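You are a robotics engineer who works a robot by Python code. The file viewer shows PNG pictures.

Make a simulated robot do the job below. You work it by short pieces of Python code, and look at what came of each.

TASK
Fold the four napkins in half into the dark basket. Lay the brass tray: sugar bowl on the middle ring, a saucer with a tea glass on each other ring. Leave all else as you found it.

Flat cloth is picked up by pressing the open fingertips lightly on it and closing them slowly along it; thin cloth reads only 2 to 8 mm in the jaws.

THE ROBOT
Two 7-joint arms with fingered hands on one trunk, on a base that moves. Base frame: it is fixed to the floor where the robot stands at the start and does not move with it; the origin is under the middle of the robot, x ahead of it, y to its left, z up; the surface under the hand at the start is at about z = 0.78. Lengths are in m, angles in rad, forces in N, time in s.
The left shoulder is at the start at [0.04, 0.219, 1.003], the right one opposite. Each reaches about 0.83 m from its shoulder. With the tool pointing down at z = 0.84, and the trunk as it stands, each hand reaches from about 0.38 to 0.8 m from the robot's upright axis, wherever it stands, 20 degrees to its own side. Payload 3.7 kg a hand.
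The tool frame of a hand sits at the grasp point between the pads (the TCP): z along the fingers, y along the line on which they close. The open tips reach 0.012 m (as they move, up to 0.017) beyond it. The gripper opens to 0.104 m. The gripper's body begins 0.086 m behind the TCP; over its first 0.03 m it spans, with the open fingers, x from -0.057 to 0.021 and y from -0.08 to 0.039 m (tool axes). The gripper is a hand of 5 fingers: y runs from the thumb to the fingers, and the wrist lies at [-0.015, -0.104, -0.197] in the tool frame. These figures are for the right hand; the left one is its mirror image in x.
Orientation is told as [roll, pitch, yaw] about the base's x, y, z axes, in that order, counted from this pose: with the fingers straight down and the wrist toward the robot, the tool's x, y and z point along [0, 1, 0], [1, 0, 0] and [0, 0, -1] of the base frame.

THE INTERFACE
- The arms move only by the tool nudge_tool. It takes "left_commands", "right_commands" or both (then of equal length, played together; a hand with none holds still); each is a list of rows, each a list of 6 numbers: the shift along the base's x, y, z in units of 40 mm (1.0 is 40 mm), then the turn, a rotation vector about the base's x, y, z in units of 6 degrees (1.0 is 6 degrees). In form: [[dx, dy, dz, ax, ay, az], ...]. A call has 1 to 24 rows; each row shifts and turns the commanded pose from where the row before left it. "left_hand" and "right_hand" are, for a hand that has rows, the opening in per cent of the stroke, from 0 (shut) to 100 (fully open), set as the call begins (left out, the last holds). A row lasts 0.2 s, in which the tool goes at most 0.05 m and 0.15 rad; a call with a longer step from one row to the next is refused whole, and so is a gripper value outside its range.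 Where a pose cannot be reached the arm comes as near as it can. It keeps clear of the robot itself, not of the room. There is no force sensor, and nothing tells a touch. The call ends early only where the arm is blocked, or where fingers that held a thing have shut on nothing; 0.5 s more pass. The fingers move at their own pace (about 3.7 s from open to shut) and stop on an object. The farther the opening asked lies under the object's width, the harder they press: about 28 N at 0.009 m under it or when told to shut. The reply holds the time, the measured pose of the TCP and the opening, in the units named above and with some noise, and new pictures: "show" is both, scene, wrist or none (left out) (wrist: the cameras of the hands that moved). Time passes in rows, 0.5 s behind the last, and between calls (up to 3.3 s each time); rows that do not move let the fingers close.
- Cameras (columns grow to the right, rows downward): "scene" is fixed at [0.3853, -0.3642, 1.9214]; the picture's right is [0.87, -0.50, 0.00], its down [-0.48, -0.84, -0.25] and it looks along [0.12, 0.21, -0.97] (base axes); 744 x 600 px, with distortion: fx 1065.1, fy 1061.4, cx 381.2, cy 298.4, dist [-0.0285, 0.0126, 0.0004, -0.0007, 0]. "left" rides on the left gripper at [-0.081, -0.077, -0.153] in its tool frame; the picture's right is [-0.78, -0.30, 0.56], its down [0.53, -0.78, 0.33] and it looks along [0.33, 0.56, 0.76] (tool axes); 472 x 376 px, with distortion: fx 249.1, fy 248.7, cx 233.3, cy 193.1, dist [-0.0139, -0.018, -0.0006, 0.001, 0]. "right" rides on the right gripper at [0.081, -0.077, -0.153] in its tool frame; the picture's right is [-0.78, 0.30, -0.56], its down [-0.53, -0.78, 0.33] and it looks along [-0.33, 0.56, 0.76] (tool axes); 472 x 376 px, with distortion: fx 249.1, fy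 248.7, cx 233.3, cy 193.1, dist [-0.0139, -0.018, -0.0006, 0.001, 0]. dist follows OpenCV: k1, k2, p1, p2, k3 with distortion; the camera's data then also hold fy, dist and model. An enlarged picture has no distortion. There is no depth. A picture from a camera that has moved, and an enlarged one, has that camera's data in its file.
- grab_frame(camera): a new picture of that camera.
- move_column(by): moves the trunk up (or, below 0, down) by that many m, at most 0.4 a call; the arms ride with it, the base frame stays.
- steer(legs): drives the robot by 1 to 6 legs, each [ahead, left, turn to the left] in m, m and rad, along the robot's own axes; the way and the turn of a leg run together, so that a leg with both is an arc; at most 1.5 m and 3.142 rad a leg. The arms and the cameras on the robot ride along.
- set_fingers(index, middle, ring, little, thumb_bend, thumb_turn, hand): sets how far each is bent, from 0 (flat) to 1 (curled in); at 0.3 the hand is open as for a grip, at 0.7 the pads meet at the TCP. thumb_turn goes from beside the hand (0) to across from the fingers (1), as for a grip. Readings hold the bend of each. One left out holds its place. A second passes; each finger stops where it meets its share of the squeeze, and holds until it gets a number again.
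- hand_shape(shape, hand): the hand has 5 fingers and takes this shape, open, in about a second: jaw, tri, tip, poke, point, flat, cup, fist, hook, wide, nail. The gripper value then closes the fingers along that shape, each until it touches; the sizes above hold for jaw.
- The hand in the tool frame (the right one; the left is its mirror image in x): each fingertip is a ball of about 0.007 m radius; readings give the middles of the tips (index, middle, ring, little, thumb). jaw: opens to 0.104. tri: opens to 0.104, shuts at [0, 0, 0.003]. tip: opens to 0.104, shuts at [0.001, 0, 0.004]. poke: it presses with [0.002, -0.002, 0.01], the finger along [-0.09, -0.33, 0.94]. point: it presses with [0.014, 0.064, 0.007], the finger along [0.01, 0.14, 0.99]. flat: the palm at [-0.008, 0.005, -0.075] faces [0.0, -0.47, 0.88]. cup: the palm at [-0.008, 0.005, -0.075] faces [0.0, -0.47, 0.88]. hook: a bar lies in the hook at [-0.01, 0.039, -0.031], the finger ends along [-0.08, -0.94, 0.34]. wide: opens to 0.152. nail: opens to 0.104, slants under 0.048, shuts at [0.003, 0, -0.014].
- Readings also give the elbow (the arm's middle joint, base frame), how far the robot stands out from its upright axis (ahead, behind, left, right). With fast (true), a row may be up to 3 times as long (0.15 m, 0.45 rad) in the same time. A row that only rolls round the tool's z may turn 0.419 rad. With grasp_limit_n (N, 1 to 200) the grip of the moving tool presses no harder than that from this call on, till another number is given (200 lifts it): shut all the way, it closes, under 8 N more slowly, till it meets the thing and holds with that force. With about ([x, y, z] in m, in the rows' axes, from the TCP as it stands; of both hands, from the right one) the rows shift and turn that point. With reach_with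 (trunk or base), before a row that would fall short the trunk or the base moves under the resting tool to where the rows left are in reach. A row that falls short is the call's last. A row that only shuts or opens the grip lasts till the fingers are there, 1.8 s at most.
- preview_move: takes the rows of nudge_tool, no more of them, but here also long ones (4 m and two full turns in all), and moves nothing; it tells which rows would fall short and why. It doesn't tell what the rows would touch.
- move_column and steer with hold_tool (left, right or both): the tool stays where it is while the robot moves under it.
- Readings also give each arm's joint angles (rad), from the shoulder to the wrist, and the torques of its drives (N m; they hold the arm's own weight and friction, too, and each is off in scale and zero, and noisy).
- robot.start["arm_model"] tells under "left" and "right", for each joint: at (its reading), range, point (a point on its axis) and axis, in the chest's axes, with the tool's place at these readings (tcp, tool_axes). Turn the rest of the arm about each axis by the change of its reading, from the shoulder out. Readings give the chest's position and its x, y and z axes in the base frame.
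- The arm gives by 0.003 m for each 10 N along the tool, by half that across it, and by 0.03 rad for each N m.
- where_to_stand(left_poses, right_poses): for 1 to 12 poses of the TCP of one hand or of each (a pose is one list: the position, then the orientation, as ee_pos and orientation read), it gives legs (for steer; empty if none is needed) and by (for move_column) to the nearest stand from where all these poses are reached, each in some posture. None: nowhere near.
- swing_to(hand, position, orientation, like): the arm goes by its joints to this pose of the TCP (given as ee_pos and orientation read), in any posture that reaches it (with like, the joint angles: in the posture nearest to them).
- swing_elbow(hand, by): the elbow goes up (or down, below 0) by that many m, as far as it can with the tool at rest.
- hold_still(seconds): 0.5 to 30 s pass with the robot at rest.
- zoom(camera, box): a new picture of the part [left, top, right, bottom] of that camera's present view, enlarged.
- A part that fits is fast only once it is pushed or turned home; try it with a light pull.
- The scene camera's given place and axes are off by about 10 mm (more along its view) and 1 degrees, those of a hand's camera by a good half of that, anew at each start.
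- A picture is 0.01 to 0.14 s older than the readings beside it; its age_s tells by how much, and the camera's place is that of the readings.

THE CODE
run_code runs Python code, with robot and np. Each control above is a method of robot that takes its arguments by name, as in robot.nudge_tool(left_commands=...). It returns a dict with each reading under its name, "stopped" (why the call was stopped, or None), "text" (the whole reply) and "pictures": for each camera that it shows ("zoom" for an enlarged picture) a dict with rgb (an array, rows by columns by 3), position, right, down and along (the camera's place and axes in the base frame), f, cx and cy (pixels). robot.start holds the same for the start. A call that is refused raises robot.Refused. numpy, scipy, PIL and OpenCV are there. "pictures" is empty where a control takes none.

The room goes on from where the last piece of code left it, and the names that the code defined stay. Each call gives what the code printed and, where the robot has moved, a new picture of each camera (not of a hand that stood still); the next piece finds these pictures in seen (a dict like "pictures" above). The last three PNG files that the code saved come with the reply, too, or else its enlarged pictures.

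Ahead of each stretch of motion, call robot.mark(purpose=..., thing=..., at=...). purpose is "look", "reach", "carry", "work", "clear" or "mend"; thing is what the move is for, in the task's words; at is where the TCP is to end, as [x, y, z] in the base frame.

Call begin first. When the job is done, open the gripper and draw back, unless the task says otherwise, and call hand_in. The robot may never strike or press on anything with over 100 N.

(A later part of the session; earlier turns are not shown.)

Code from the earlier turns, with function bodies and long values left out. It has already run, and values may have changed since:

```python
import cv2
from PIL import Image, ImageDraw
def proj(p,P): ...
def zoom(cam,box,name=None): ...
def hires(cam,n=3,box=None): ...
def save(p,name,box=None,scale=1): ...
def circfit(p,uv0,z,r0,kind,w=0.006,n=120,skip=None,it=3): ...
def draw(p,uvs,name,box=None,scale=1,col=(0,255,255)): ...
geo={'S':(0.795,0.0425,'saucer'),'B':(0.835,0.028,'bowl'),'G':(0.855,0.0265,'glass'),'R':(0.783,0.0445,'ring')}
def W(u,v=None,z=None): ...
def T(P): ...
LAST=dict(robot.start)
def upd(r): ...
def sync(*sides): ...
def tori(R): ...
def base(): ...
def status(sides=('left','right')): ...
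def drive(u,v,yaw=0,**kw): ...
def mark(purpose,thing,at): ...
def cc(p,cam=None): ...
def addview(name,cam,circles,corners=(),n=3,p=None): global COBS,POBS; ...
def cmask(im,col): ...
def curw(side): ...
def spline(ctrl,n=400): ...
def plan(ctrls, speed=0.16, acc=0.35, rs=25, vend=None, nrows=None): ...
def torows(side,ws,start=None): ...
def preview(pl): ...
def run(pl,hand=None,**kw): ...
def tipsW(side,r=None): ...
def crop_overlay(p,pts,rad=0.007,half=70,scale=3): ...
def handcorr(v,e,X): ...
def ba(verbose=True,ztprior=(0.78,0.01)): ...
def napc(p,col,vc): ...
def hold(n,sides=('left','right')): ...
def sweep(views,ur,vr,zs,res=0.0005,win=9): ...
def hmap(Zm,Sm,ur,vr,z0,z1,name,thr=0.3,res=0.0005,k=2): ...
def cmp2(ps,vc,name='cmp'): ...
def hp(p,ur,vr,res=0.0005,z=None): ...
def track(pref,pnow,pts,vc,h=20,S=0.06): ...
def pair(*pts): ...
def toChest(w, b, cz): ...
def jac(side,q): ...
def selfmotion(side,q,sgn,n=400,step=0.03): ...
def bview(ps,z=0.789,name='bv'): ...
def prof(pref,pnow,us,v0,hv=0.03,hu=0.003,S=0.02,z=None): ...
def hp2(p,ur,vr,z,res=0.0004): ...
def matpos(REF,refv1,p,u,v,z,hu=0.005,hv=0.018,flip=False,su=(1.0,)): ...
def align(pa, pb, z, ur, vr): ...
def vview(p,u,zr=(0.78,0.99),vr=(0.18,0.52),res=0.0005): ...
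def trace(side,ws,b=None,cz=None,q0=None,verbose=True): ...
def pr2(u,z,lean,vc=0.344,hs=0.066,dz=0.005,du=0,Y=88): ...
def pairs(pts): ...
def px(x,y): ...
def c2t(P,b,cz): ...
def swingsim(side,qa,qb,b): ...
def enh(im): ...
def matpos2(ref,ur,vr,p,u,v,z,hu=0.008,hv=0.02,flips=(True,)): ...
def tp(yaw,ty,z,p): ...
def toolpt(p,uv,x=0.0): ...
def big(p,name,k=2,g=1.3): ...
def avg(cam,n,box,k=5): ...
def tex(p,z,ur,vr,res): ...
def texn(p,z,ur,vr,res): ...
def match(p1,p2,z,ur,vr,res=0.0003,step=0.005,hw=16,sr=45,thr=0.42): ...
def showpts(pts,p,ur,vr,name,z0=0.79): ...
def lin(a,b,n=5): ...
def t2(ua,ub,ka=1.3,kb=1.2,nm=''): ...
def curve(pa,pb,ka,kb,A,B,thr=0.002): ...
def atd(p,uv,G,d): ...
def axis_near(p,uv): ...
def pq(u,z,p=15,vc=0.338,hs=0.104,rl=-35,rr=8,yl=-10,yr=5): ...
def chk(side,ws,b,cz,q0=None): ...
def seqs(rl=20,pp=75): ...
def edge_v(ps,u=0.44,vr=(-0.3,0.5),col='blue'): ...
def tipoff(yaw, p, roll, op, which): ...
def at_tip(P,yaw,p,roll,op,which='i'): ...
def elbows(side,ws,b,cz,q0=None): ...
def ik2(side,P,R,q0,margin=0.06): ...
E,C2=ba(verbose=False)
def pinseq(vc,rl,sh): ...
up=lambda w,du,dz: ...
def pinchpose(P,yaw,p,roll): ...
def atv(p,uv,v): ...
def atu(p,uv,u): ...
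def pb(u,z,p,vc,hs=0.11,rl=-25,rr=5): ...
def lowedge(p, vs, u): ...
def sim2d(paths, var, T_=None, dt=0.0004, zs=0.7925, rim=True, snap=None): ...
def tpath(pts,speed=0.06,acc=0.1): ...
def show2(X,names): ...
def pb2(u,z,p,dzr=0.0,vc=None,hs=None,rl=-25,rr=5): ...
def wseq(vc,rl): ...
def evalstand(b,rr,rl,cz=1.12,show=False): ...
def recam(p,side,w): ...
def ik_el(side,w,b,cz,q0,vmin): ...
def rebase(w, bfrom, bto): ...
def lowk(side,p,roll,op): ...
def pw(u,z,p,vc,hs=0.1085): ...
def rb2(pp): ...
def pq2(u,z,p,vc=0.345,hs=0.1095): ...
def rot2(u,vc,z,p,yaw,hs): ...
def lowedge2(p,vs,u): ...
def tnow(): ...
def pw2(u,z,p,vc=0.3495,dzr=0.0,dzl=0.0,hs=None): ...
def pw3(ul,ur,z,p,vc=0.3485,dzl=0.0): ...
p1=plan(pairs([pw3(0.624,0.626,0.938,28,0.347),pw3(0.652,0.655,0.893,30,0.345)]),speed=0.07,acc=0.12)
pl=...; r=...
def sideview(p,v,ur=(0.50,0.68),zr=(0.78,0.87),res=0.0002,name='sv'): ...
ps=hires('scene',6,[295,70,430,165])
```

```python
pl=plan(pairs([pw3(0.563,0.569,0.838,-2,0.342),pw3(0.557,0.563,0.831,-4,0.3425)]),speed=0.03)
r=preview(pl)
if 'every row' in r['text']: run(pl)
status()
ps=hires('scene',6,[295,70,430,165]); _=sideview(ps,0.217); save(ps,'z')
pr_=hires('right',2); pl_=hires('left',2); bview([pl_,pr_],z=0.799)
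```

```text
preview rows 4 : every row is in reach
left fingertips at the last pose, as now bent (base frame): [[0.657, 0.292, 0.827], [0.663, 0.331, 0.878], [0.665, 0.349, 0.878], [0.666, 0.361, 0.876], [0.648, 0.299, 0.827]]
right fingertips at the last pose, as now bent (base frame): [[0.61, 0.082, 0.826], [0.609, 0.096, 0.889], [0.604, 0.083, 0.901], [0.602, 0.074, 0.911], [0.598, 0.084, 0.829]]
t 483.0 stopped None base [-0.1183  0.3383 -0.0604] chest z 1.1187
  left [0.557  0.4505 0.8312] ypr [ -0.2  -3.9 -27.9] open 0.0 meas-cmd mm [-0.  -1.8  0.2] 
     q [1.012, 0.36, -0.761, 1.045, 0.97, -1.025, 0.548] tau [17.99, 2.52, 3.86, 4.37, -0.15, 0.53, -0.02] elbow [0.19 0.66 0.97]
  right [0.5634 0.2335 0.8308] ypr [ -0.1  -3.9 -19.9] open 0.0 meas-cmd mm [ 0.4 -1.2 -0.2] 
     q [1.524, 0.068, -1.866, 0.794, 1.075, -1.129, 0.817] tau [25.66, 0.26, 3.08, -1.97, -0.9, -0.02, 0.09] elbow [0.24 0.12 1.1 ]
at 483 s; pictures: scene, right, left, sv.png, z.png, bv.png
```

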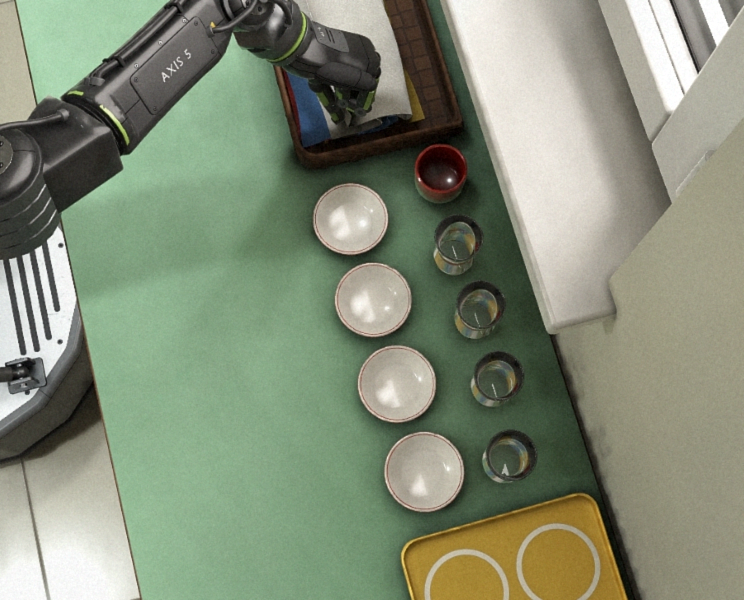

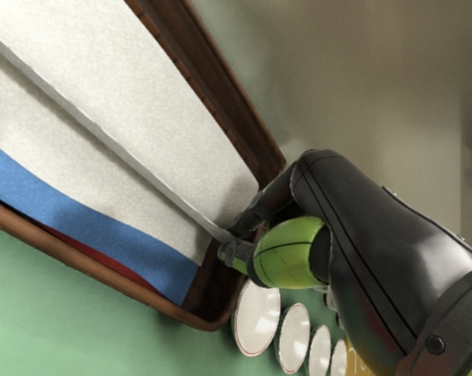

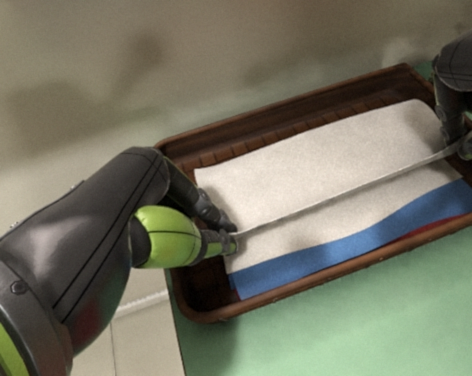

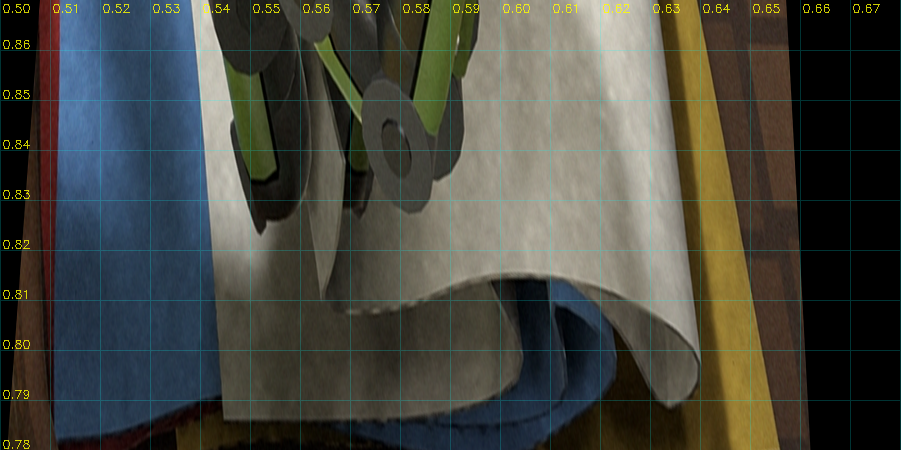

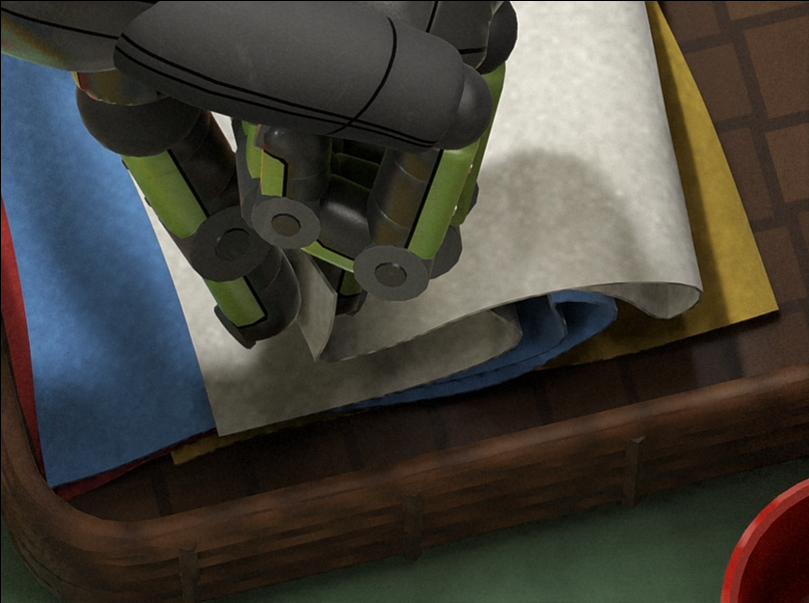

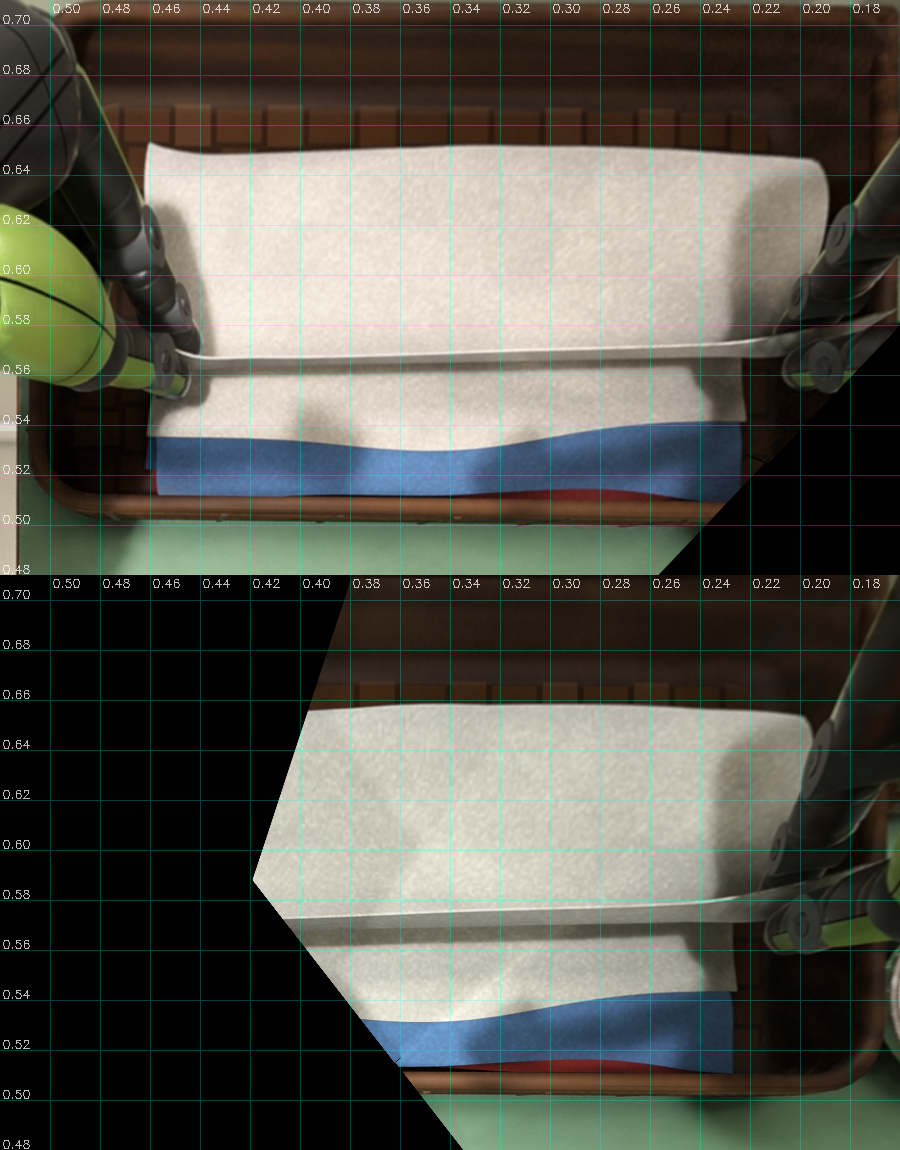

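```python
mark('clear','white napkin',(0.535,0.215,0.89))
a_,b_=pw3(0.553,0.559,0.840,-4,0.3425); a2,b2=pw3(0.532,0.535,0.89,0,0.3425)
e_={'left':[(a_[0],a_[1]+0.003)+a_[2:],(a2[0],a2[1]+0.016)+a2[2:5]+(-22,)],'right':[(b_[0],b_[1]-0.003)+b_[2:],(b2[0],b2[1]-0.016)+b2[2:5]+(-12,)]}
pl=plan(e_,speed=0.07,acc=0.15); h_=hold(3)
pl={s:np.vstack([h_[s],pl[s]]) for s in pl}
r=run(pl,hand=24); status()
ps=hires('scene',5,[240,0,460,180]); big(ps,'z',1.0,1.0)
pr_=hires('right',2); pl_=hires('left',2); save(pl_,'l'); bview([pl_,pr_],z=0.80)
```

```text
t 486.3 stopped None base [-0.1183  0.3383 -0.0604] chest z 1.1188
  left [0.5327 0.4677 0.891 ] ypr [ -0.1   0.1 -21.8] open 0.0266 meas-cmd mm [ 0.7 -0.6  1. ] 
     q [1.04, 0.483, -0.792, 1.34, 0.885, -1.168, 0.7] tau [17.58, 0.78, 4.49, 4.19, -0.01, 0.67, 0.03] elbow [0.18 0.69 0.99]
  right [0.535  0.2171 0.8901] ypr [ -0.1  -0.1 -12.2] open 0.0264 meas-cmd mm [ 0.  -1.6  0.1] 
     q [1.663, 0.326, -1.84, 1.232, 1.063, -1.155, 1.016] tau [24.0, -0.53, 5.86, -1.34, -0.65, 0.21, 0.08] elbow [0.23 0.04 1.14]
at 486 s; pictures: scene, right, left, z.png, l.png, bv.png
```

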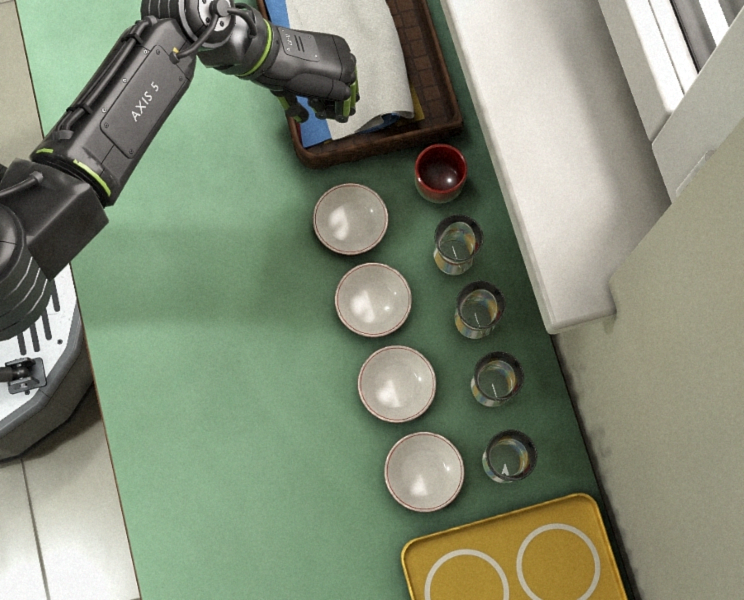

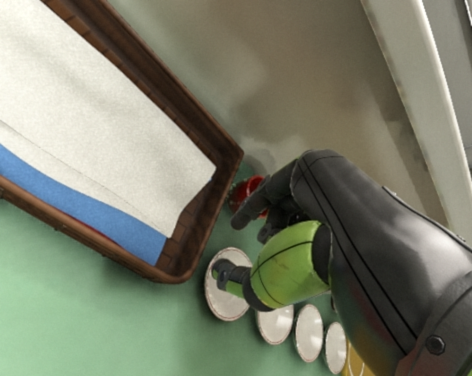

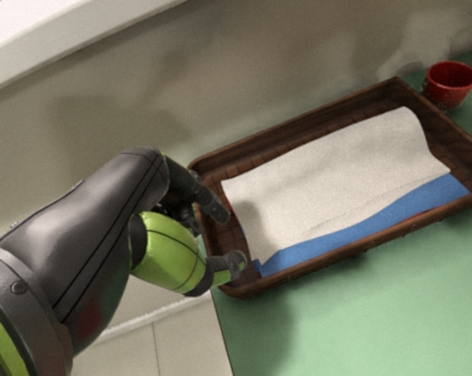

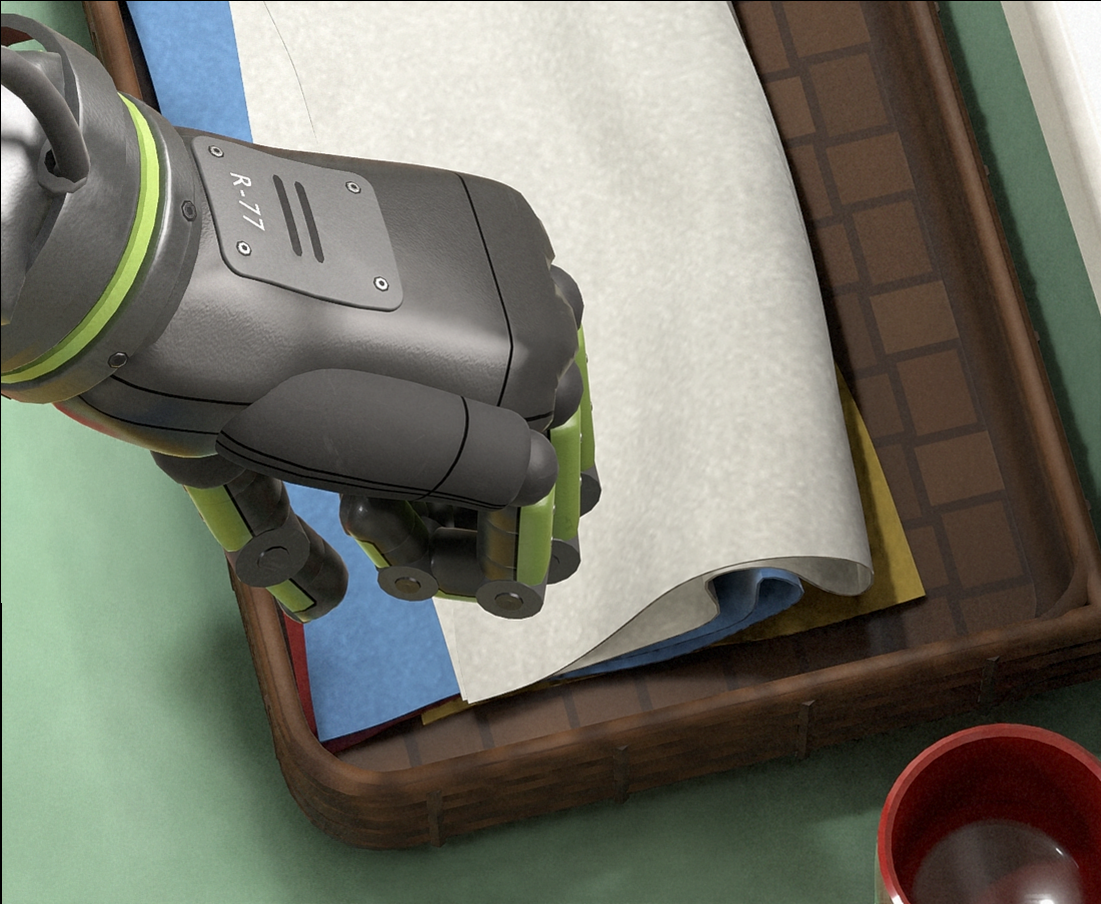

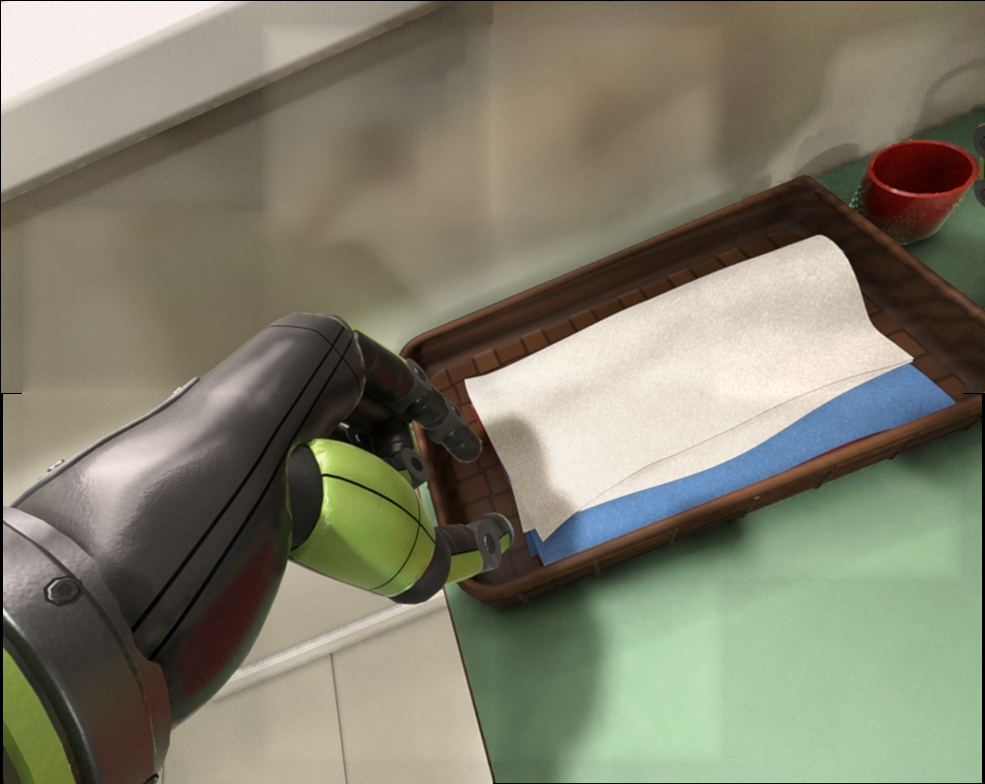

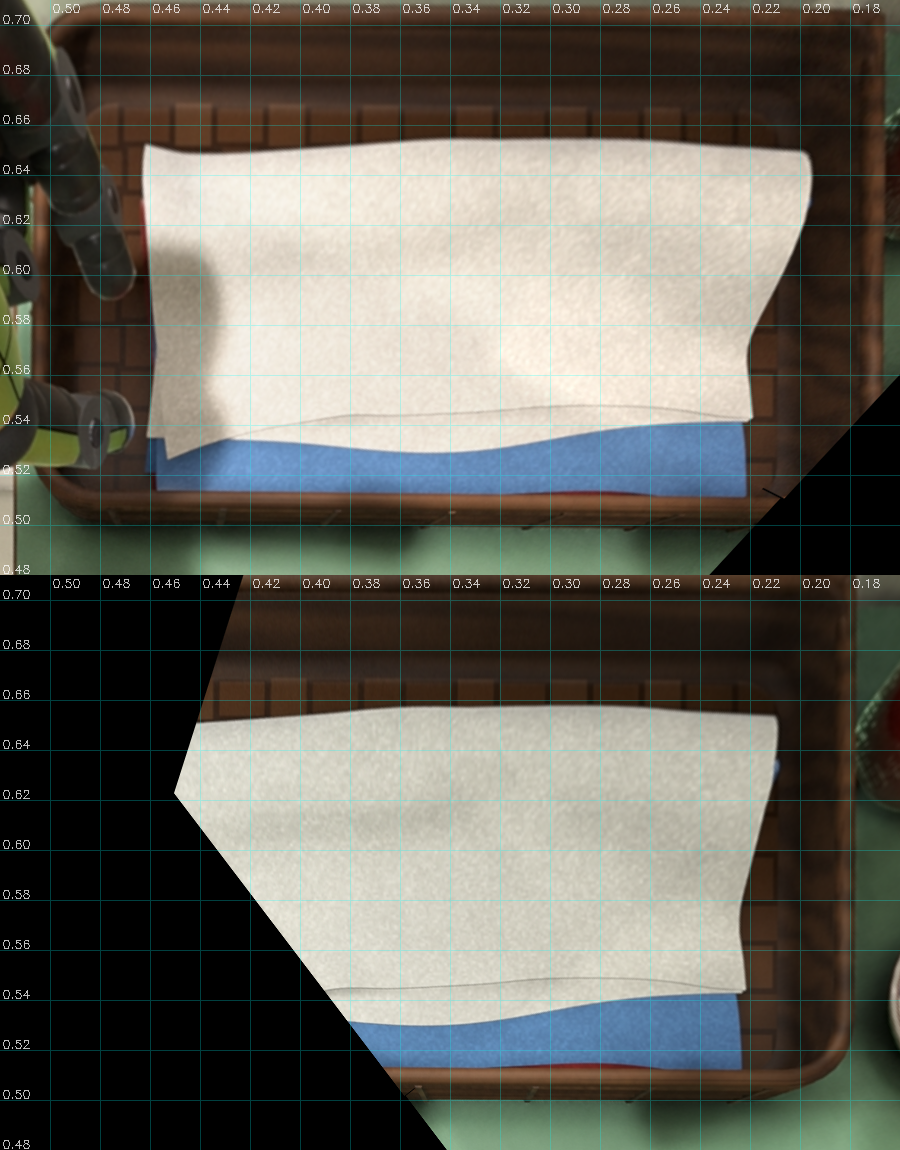

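```python
OBJ=dict(S1=(0.540,0.115),S2=(0.540,0.019),S3=(0.540,-0.077),S4=(0.543,-0.175),B=(0.649,0.136),G1=(0.640,0.045),G2=(0.641,-0.030),G3=(0.638,-0.107),G4=(0.626,-0.187),R1=(0.651,-0.305),R2=(0.552,-0.305),R4=(0.652,-0.519),R5=(0.553,-0.519),M=(0.602,-0.412))
def po(n,z,yaw): return OBJ[n]+(z,yaw,0,0)
job=[po('B',0.81,10),po('M',0.815,-20),po('S4',0.793,-50),po('R4',0.797,-55),po('S3',0.793,-50),po('R5',0.797,-55),po('S2',0.793,-50),po('R1',0.797,-55),po('S1',0.793,-45),po('R2',0.797,-55),po('G4',0.84,-20),po('R4',0.85,-40),po('G3',0.84,-20),po('R5',0.85,-40),po('G2',0.84,-15),po('R1',0.85,-30),po('G1',0.84,-10),po('R2',0.85,-30)]
for b in ((0.0,0.04,0),(0.03,0.05,0),(0.03,0.03,0),(0.05,0.05,0)):
  for cz in (1.12,1.02):
    ws=[]; prev=(0.54,0.01,0.93,0,0,0)
    for w in job: ws+=lin(prev,up(w,0,0.06),3)+[w]; prev=up(w,0,0.06)
    out,EL,er,mg=elbows('right',ws,b,cz,np.array(LAST['right_joint angles']))
    print(b,cz,'err',round(er,4),'elbow vmin',EL[:,1].min().round(2),'zmin',EL[:,2].min().round(2),'q4',[round(float(o[0][3]),2) for o in out[3::4]],'q6max',round(max(o[0][5] for o in out),2),'margin',min(mg))
```

```text
(0.0, 0.04, 0) 1.12 err 0.0032 elbow vmin -0.47 zmin 1.03 q4 [0.62, 1.25, 1.61, 0.13, 1.5, 1.17, 1.26, 0.98, 0.93, 1.56, 1.41, 0.5, 1.29, 1.26, 1.18, 1.19, 1.03, 1.71] q6max -0.79 margin 0.1
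(0.0, 0.04, 0) 1.02 err 0.0 elbow vmin -0.47 zmin 1.0 q4 [0.75, 1.32, 1.7, 0.46, 1.59, 1.26, 1.35, 1.08, 1.04, 1.64, 1.44, 0.56, 1.33, 1.28, 1.22, 1.22, 1.07, 1.73] q6max -0.99 margin 0.06
(0.03, 0.05, 0) 1.12 err 0.0 elbow vmin -0.47 zmin 1.03 q4 [0.93, 1.38, 1.75, 0.61, 1.65, 1.29, 1.43, 1.18, 1.14, 1.69, 1.56, 0.77, 1.46, 1.37, 1.37, 1.36, 1.24, 1.83] q6max -0.77 margin 0.09
(0.03, 0.05, 0) 1.02 err 0.0 elbow vmin -0.47 zmin 1.01 q4 [1.03, 1.44, 1.84, 0.77, 1.73, 1.38, 1.52, 1.27, 1.24, 1.78, 1.6, 0.81, 1.5, 1.39, 1.41, 1.39, 1.28, 1.85] q6max -1.0 margin 0.06
(0.03, 0.03, 0) 1.12 err 0.0 elbow vmin -0.49 zmin 1.02 q4 [0.85, 1.43, 1.74, 0.72, 1.61, 1.35, 1.37, 1.19, 1.05, 1.7, 1.56, 0.87, 1.44, 1.43, 1.33, 1.38, 1.18, 1.85] q6max -0.79 margin 0.09
(0.03, 0.03, 0) 1.02 err 0.0 elbow vmin -0.49 zmin 1.01 q4 [0.95, 1.49, 1.82, 0.86, 1.7, 1.44, 1.46, 1.29, 1.15, 1.79, 1.6, 0.91, 1.48, 1.46, 1.37, 1.41, 1.22, 1.87] q6max -1.01 margin 0.06
(0.05, 0.05, 0) 1.12 err 0.0 elbow vmin -0.47 zmin 1.03 q4 [1.07, 1.47, 1.84, 0.81, 1.73, 1.39, 1.51, 1.3, 1.23, 1.78, 1.66, 0.93, 1.56, 1.45, 1.47, 1.47, 1.34, 1.91] q6max -0.81 margin 0.06
(0.05, 0.05, 0) 1.02 err 0.0 elbow vmin -0.47 zmin 1.01 q4 [1.15, 1.54, 1.92, 0.93, 1.82, 1.47, 1.6, 1.39, 1.33, 1.86, 1.69, 0.96, 1.6, 1.48, 1.51, 1.49, 1.38, 1.94] q6max -1.02 margin 0.06
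at 486 s; pictures: none, as the robot has not moved
```

```python
BT=(0.03,0.035,0); b0=base()
lw=rebase((0.40,0.30,0.97,-25,10,-25),BT,b0); rw=rebase((0.53,0.02,0.93,0,0,0),BT,b0); print(np.round(lw,3),np.round(rw,3))
mark('reach','sugar bowl',(0.649,0.136,0.81))
pl=plan({'left':[(0.47,0.50,0.95,-5,3,-22),lw],'right':[(0.49,0.24,0.925,0,0,-6),rw]},speed=0.17)
r=preview(pl)
if 'every row' in r['text']:
    r=run(pl,hand={'left':40}); 
    if not r['stopped']:
        upd(robot.hand_shape(shape='tri',hand='right')); print(LAST['stands out'])
        r=drive(*BT); print(r['stopped']); status(); print(np.array(LAST['right_fingertips']),LAST['right_bend'])
        pr_=hires('right',2); save(pr_,'r'); pl_=hires('left',2); save(pl_,'l')
```

```text
[  0.252   0.603   0.97  -25.06   10.    -25.   ] [ 0.382  0.323  0.93  -0.06   0.     0.   ]
preview rows 12 : every row is in reach
left fingertips at the last pose, as now bent (base frame): [[0.41, 0.505, 0.97], [0.405, 0.548, 1.009], [0.414, 0.564, 1.009], [0.422, 0.575, 1.009], [0.379, 0.531, 0.964]]
right fingertips at the last pose, as now bent (base frame): [[0.47, 0.21, 0.926], [0.444, 0.208, 0.977], [0.437, 0.193, 0.985], [0.432, 0.182, 0.992], [0.43, 0.221, 0.927]]
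[0.58, 0.37, 0.6, 0.38]
leg [ 0.1485 -0.3033  0.0011]
None
t 493.0 stopped None base [ 0.0308  0.0427 -0.2896] chest z 1.1199
  left [0.4    0.3033 0.9702] ypr [-25.   10.1 -24.9] open 0.0411 meas-cmd mm [0. 0. 0.] 
     q [0.468, 1.801, -0.592, 2.215, 2.234, -0.543, -0.171] tau [5.88, 10.18, 5.13, -0.42, 0.53, 0.7, -0.04] elbow [0.06 0.57 1.18]
  right [0.5311 0.0229 0.9304] ypr [-0.1 -0.1  0.1] open 0.1025 meas-cmd mm [0. 0. 0.] 
     q [1.737, 0.38, -1.733, 1.848, 1.04, -1.384, 1.557] tau [20.43, -0.67, 6.83, -0.35, -0.7, 0.02, 0.16] elbow [ 0.37 -0.28  1.17]
[[ 0.0081  0.0537  0.0047]
 [-0.0085  0.0587  0.0032]
 [-0.0253 -0.0073 -0.0548]
 [-0.0371 -0.0086 -0.0616]
 [ 0.     -0.0601  0.0025]] [0.33, 0.3, 0.95, 0.96, 0.33, 0.97]
at 493 s; pictures: scene, right, left, r.png, l.png
```

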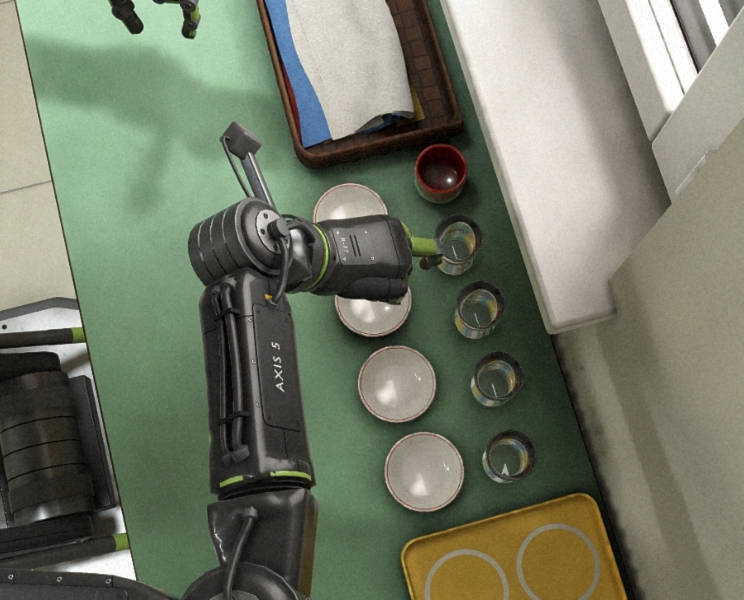

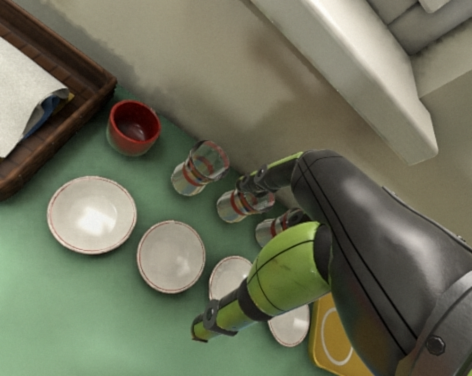

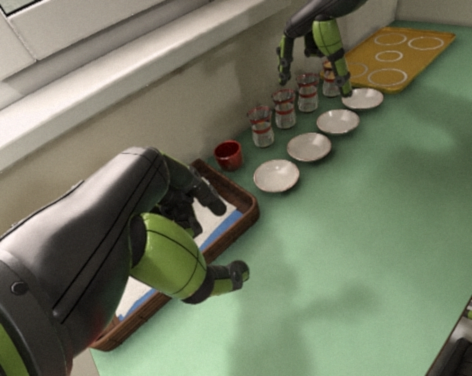

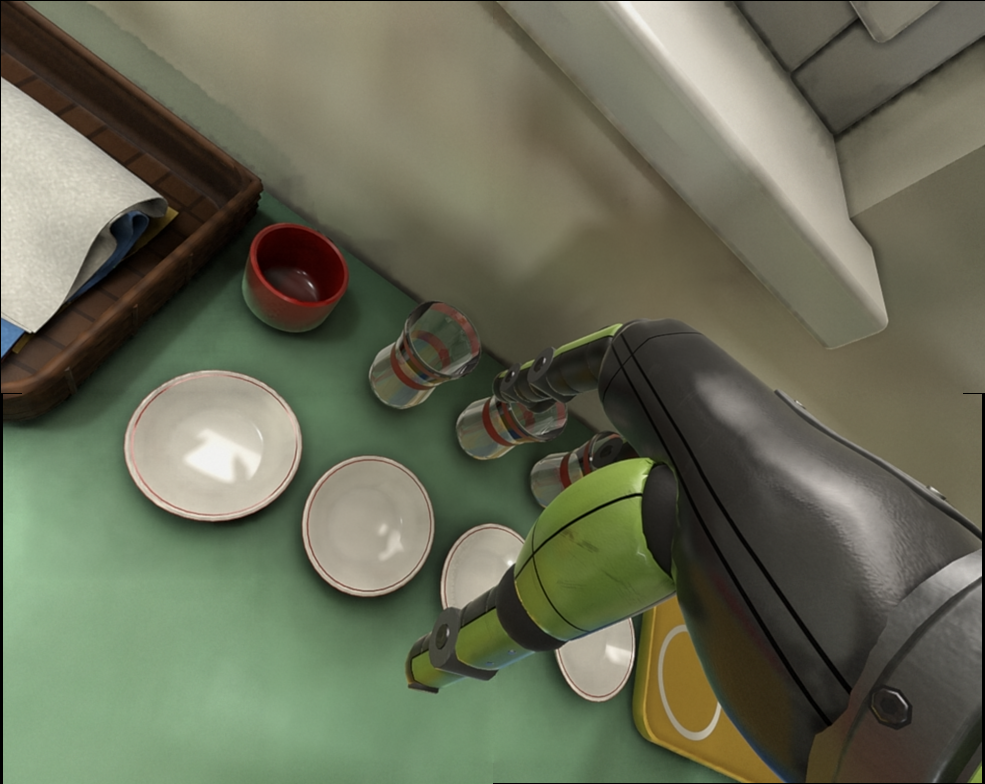

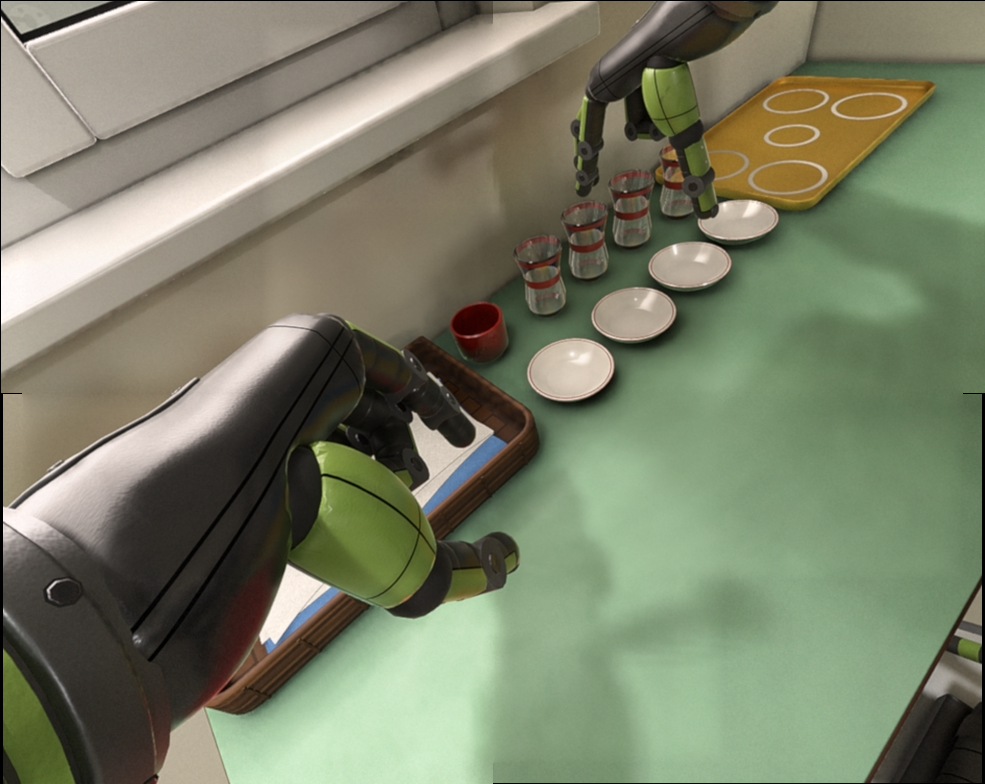

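```python
print(geo,{k:E[k].round(4) for k in E if k.startswith('zr')})
def fitc(p,n,z=None,uvw=None,w=0.006,r=None,draw_=None):
    zz,rr0=E['zr'+n[0]]; z=z or zz; r=r or rr0
    o=circfit(cc(p),list(W(*(uvw if uvw is not None else OBJ[n]),z)),z,r,geo[n[0]][2],w=w)
    if draw_ is not None: draw_.append(o['uv'])
    return np.r_[T(np.r_[o['c'][:2],z])[:2],o['r'],o['n']].round(4)
U=[]
for n in ('B','S1','S2','G1'):
    try: print(n,OBJ[n],fitc(pr_,n,draw_=U))
    except Exception as ex: print(n,ex)
draw(pr_,U,'d')
```

```text
{'S': (0.795, 0.0425, 'saucer'), 'B': (0.835, 0.028, 'bowl'), 'G': (0.855, 0.0265, 'glass'), 'R': (0.783, 0.0445, 'ring')} {'zrS': array([0.7982, 0.0417]), 'zrB': array([0.8245, 0.0255]), 'zrG': array([0.8603, 0.0249]), 'zrR': array([0.7852, 0.0437])}
B (0.649, 0.136) [  0.6484   0.1414   0.0256 107.    ]
S1 (0.54, 0.115) [  0.5388   0.1193   0.0419 120.    ]
S2 (0.54, 0.019) [  0.5393   0.0227   0.0418 120.    ]
G1 (0.64, 0.045) [ 0.6403  0.0502  0.0239 79.    ]
at 493 s; pictures: d.png
```

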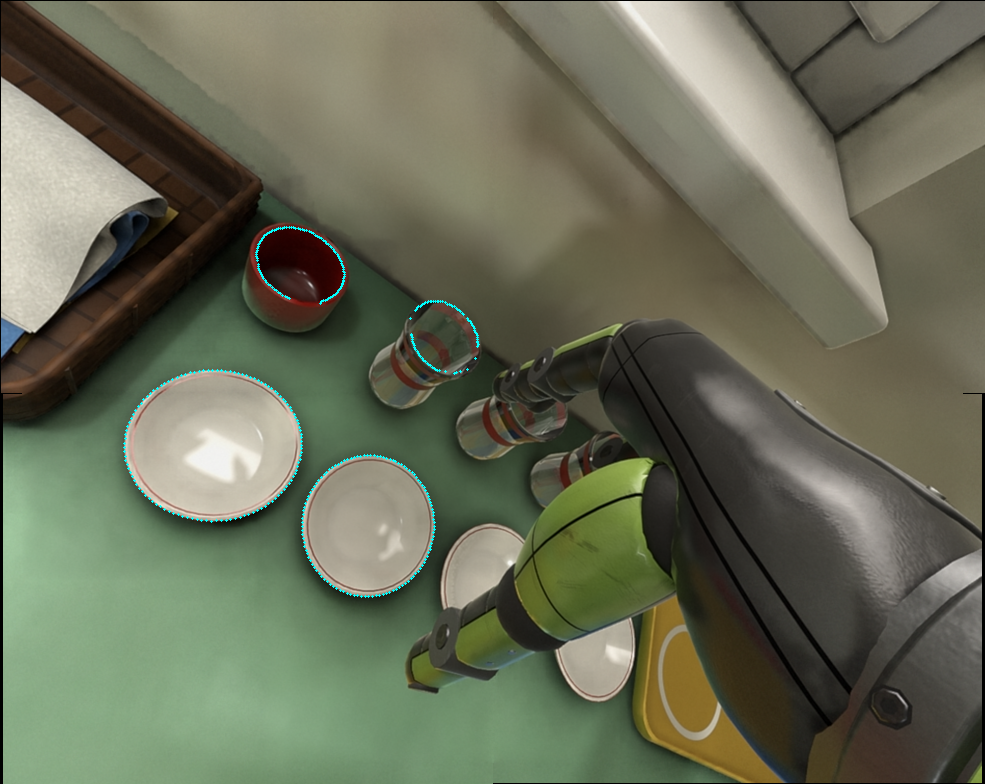

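```python
bu,bv=0.6484,0.141
mark('reach','sugar bowl',(bu,bv,0.812))
pl=plan({'right':[(0.555,0.13,0.915,6,0,0),(0.625,bv,0.865,10,0,0),(bu,bv,0.846,10,0,0)]},speed=0.14,vend=(0.05,0.015))
print(pl['right'][:,:3].round(3).tolist())
r=preview(pl)
if 'every row' in r['text']:
    run(pl,hand=74,grasp_limit_n=10); status(['right']); print(T(tipsW('right'))[[0,1,4]].round(4))
    pr_=hires('right',2); U=[]
    for n in ('B','S1'):
        try: print(n,fitc(pr_,n,draw_=U,uvw=(OBJ[n][0],OBJ[n][1]+0.004)))
        except Exception as ex: print(n,ex)
    draw(pr_,U,'d'); z1=zoom('left',[190,60,330,200],'z')
```

```text
[[0.533, 0.03, 0.929], [0.537, 0.049, 0.926], [0.545, 0.073, 0.921], [0.554, 0.097, 0.915], [0.566, 0.118, 0.907], [0.583, 0.133, 0.895], [0.603, 0.137, 0.88], [0.624, 0.14, 0.865], [0.636, 0.141, 0.856], [0.643, 0.141, 0.85], [0.648, 0.141, 0.846]]
preview rows 11 : every row is in reach
right fingertips at the last pose, as now bent (base frame): [[0.717, -0.023, 0.842], [0.721, -0.04, 0.842], [0.654, -0.051, 0.901], [0.651, -0.062, 0.908], [0.603, -0.022, 0.844]]
t 496.0 stopped None base [ 0.0308  0.0426 -0.175 ] chest z 1.1203
  right [0.648  0.1414 0.8459] ypr [ 9.9  0.1 -0.2] open 0.0768 meas-cmd mm [-0.4  0.4 -0.1] 
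     q [1.445, -0.079, -1.635, 0.963, 0.939, -1.075, 1.052] tau [24.08, -0.66, 4.67, 0.63, -0.58, 0.44, 0.1] elbow [ 0.38 -0.14  1.08]
[[0.691  0.1581 0.8419]
 [0.6936 0.1405 0.8418]
 [0.6015 0.1334 0.8429]]
B [  0.6506   0.1423   0.026  108.    ]
S1 [ 0.5403  0.1201  0.0418 53.    ]
at 496 s; pictures: scene, right, d.png, z.png
```

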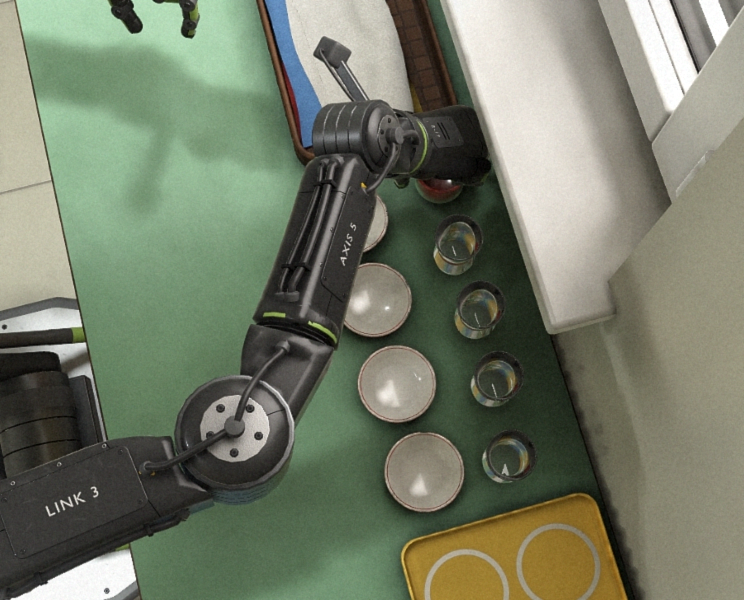

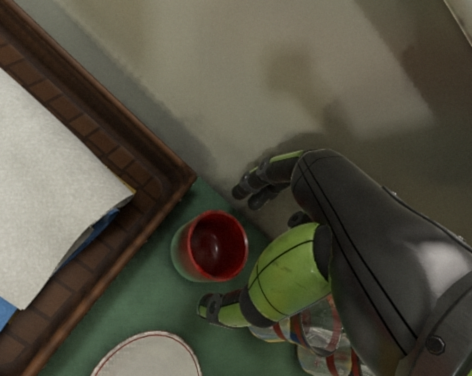

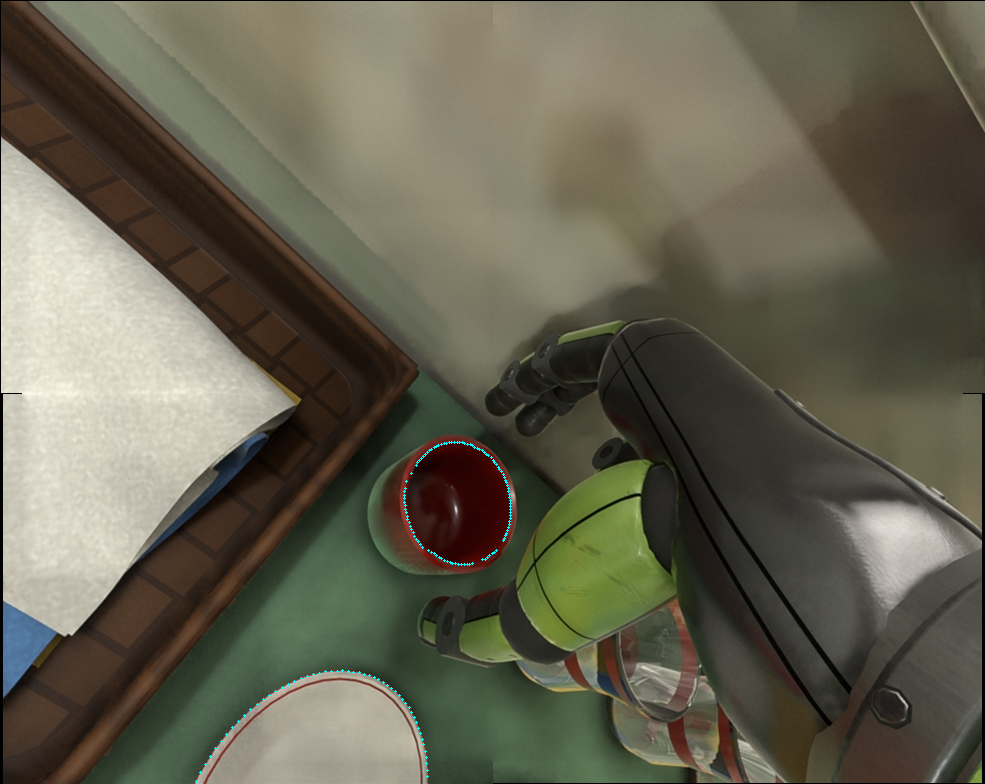

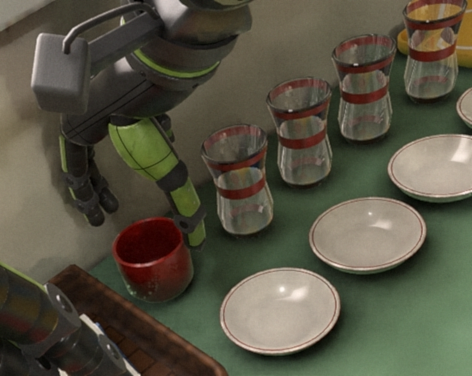

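```python
bu,bv=0.650,0.1428
pl=plan({'right':[(bu,bv,0.83,10,0,0),(bu,bv,0.812,10,0,0)]},speed=0.07)
run(pl); r=run(hold(3,('right',)),hand=0,grasp_limit_n=10); status(['right']); print(np.array(LAST['right_fingertips'])[[0,1,4]],LAST['right_bend'])
pr_=hires('right',2); U=[]; print(fitc(pr_,'B',draw_=U,uvw=(bu,bv))); draw(pr_,U,'d')
```

```text
t 499.4 stopped None base [ 0.0308  0.0426 -0.175 ] chest z 1.1203
  right [0.65   0.1425 0.8119] ypr [ 9.7  0.1 -0.1] open 0.0493 meas-cmd mm [-0.  -0.3 -0.1] 
     q [1.382, -0.103, -1.651, 0.899, 0.897, -1.019, 1.052] tau [23.96, -1.37, 4.79, 1.02, -0.63, 0.42, 0.12] elbow [ 0.38 -0.13  1.06]
[[ 0.0097  0.0322  0.0041]
 [-0.0094  0.0308  0.0038]
 [ 0.0001 -0.0332  0.0026]] [0.51, 0.51, 1.0, 1.0, 0.5, 1.0]
[ 0.6521  0.1438  0.0275 75.    ]
at 499 s; pictures: scene, right, d.png
```

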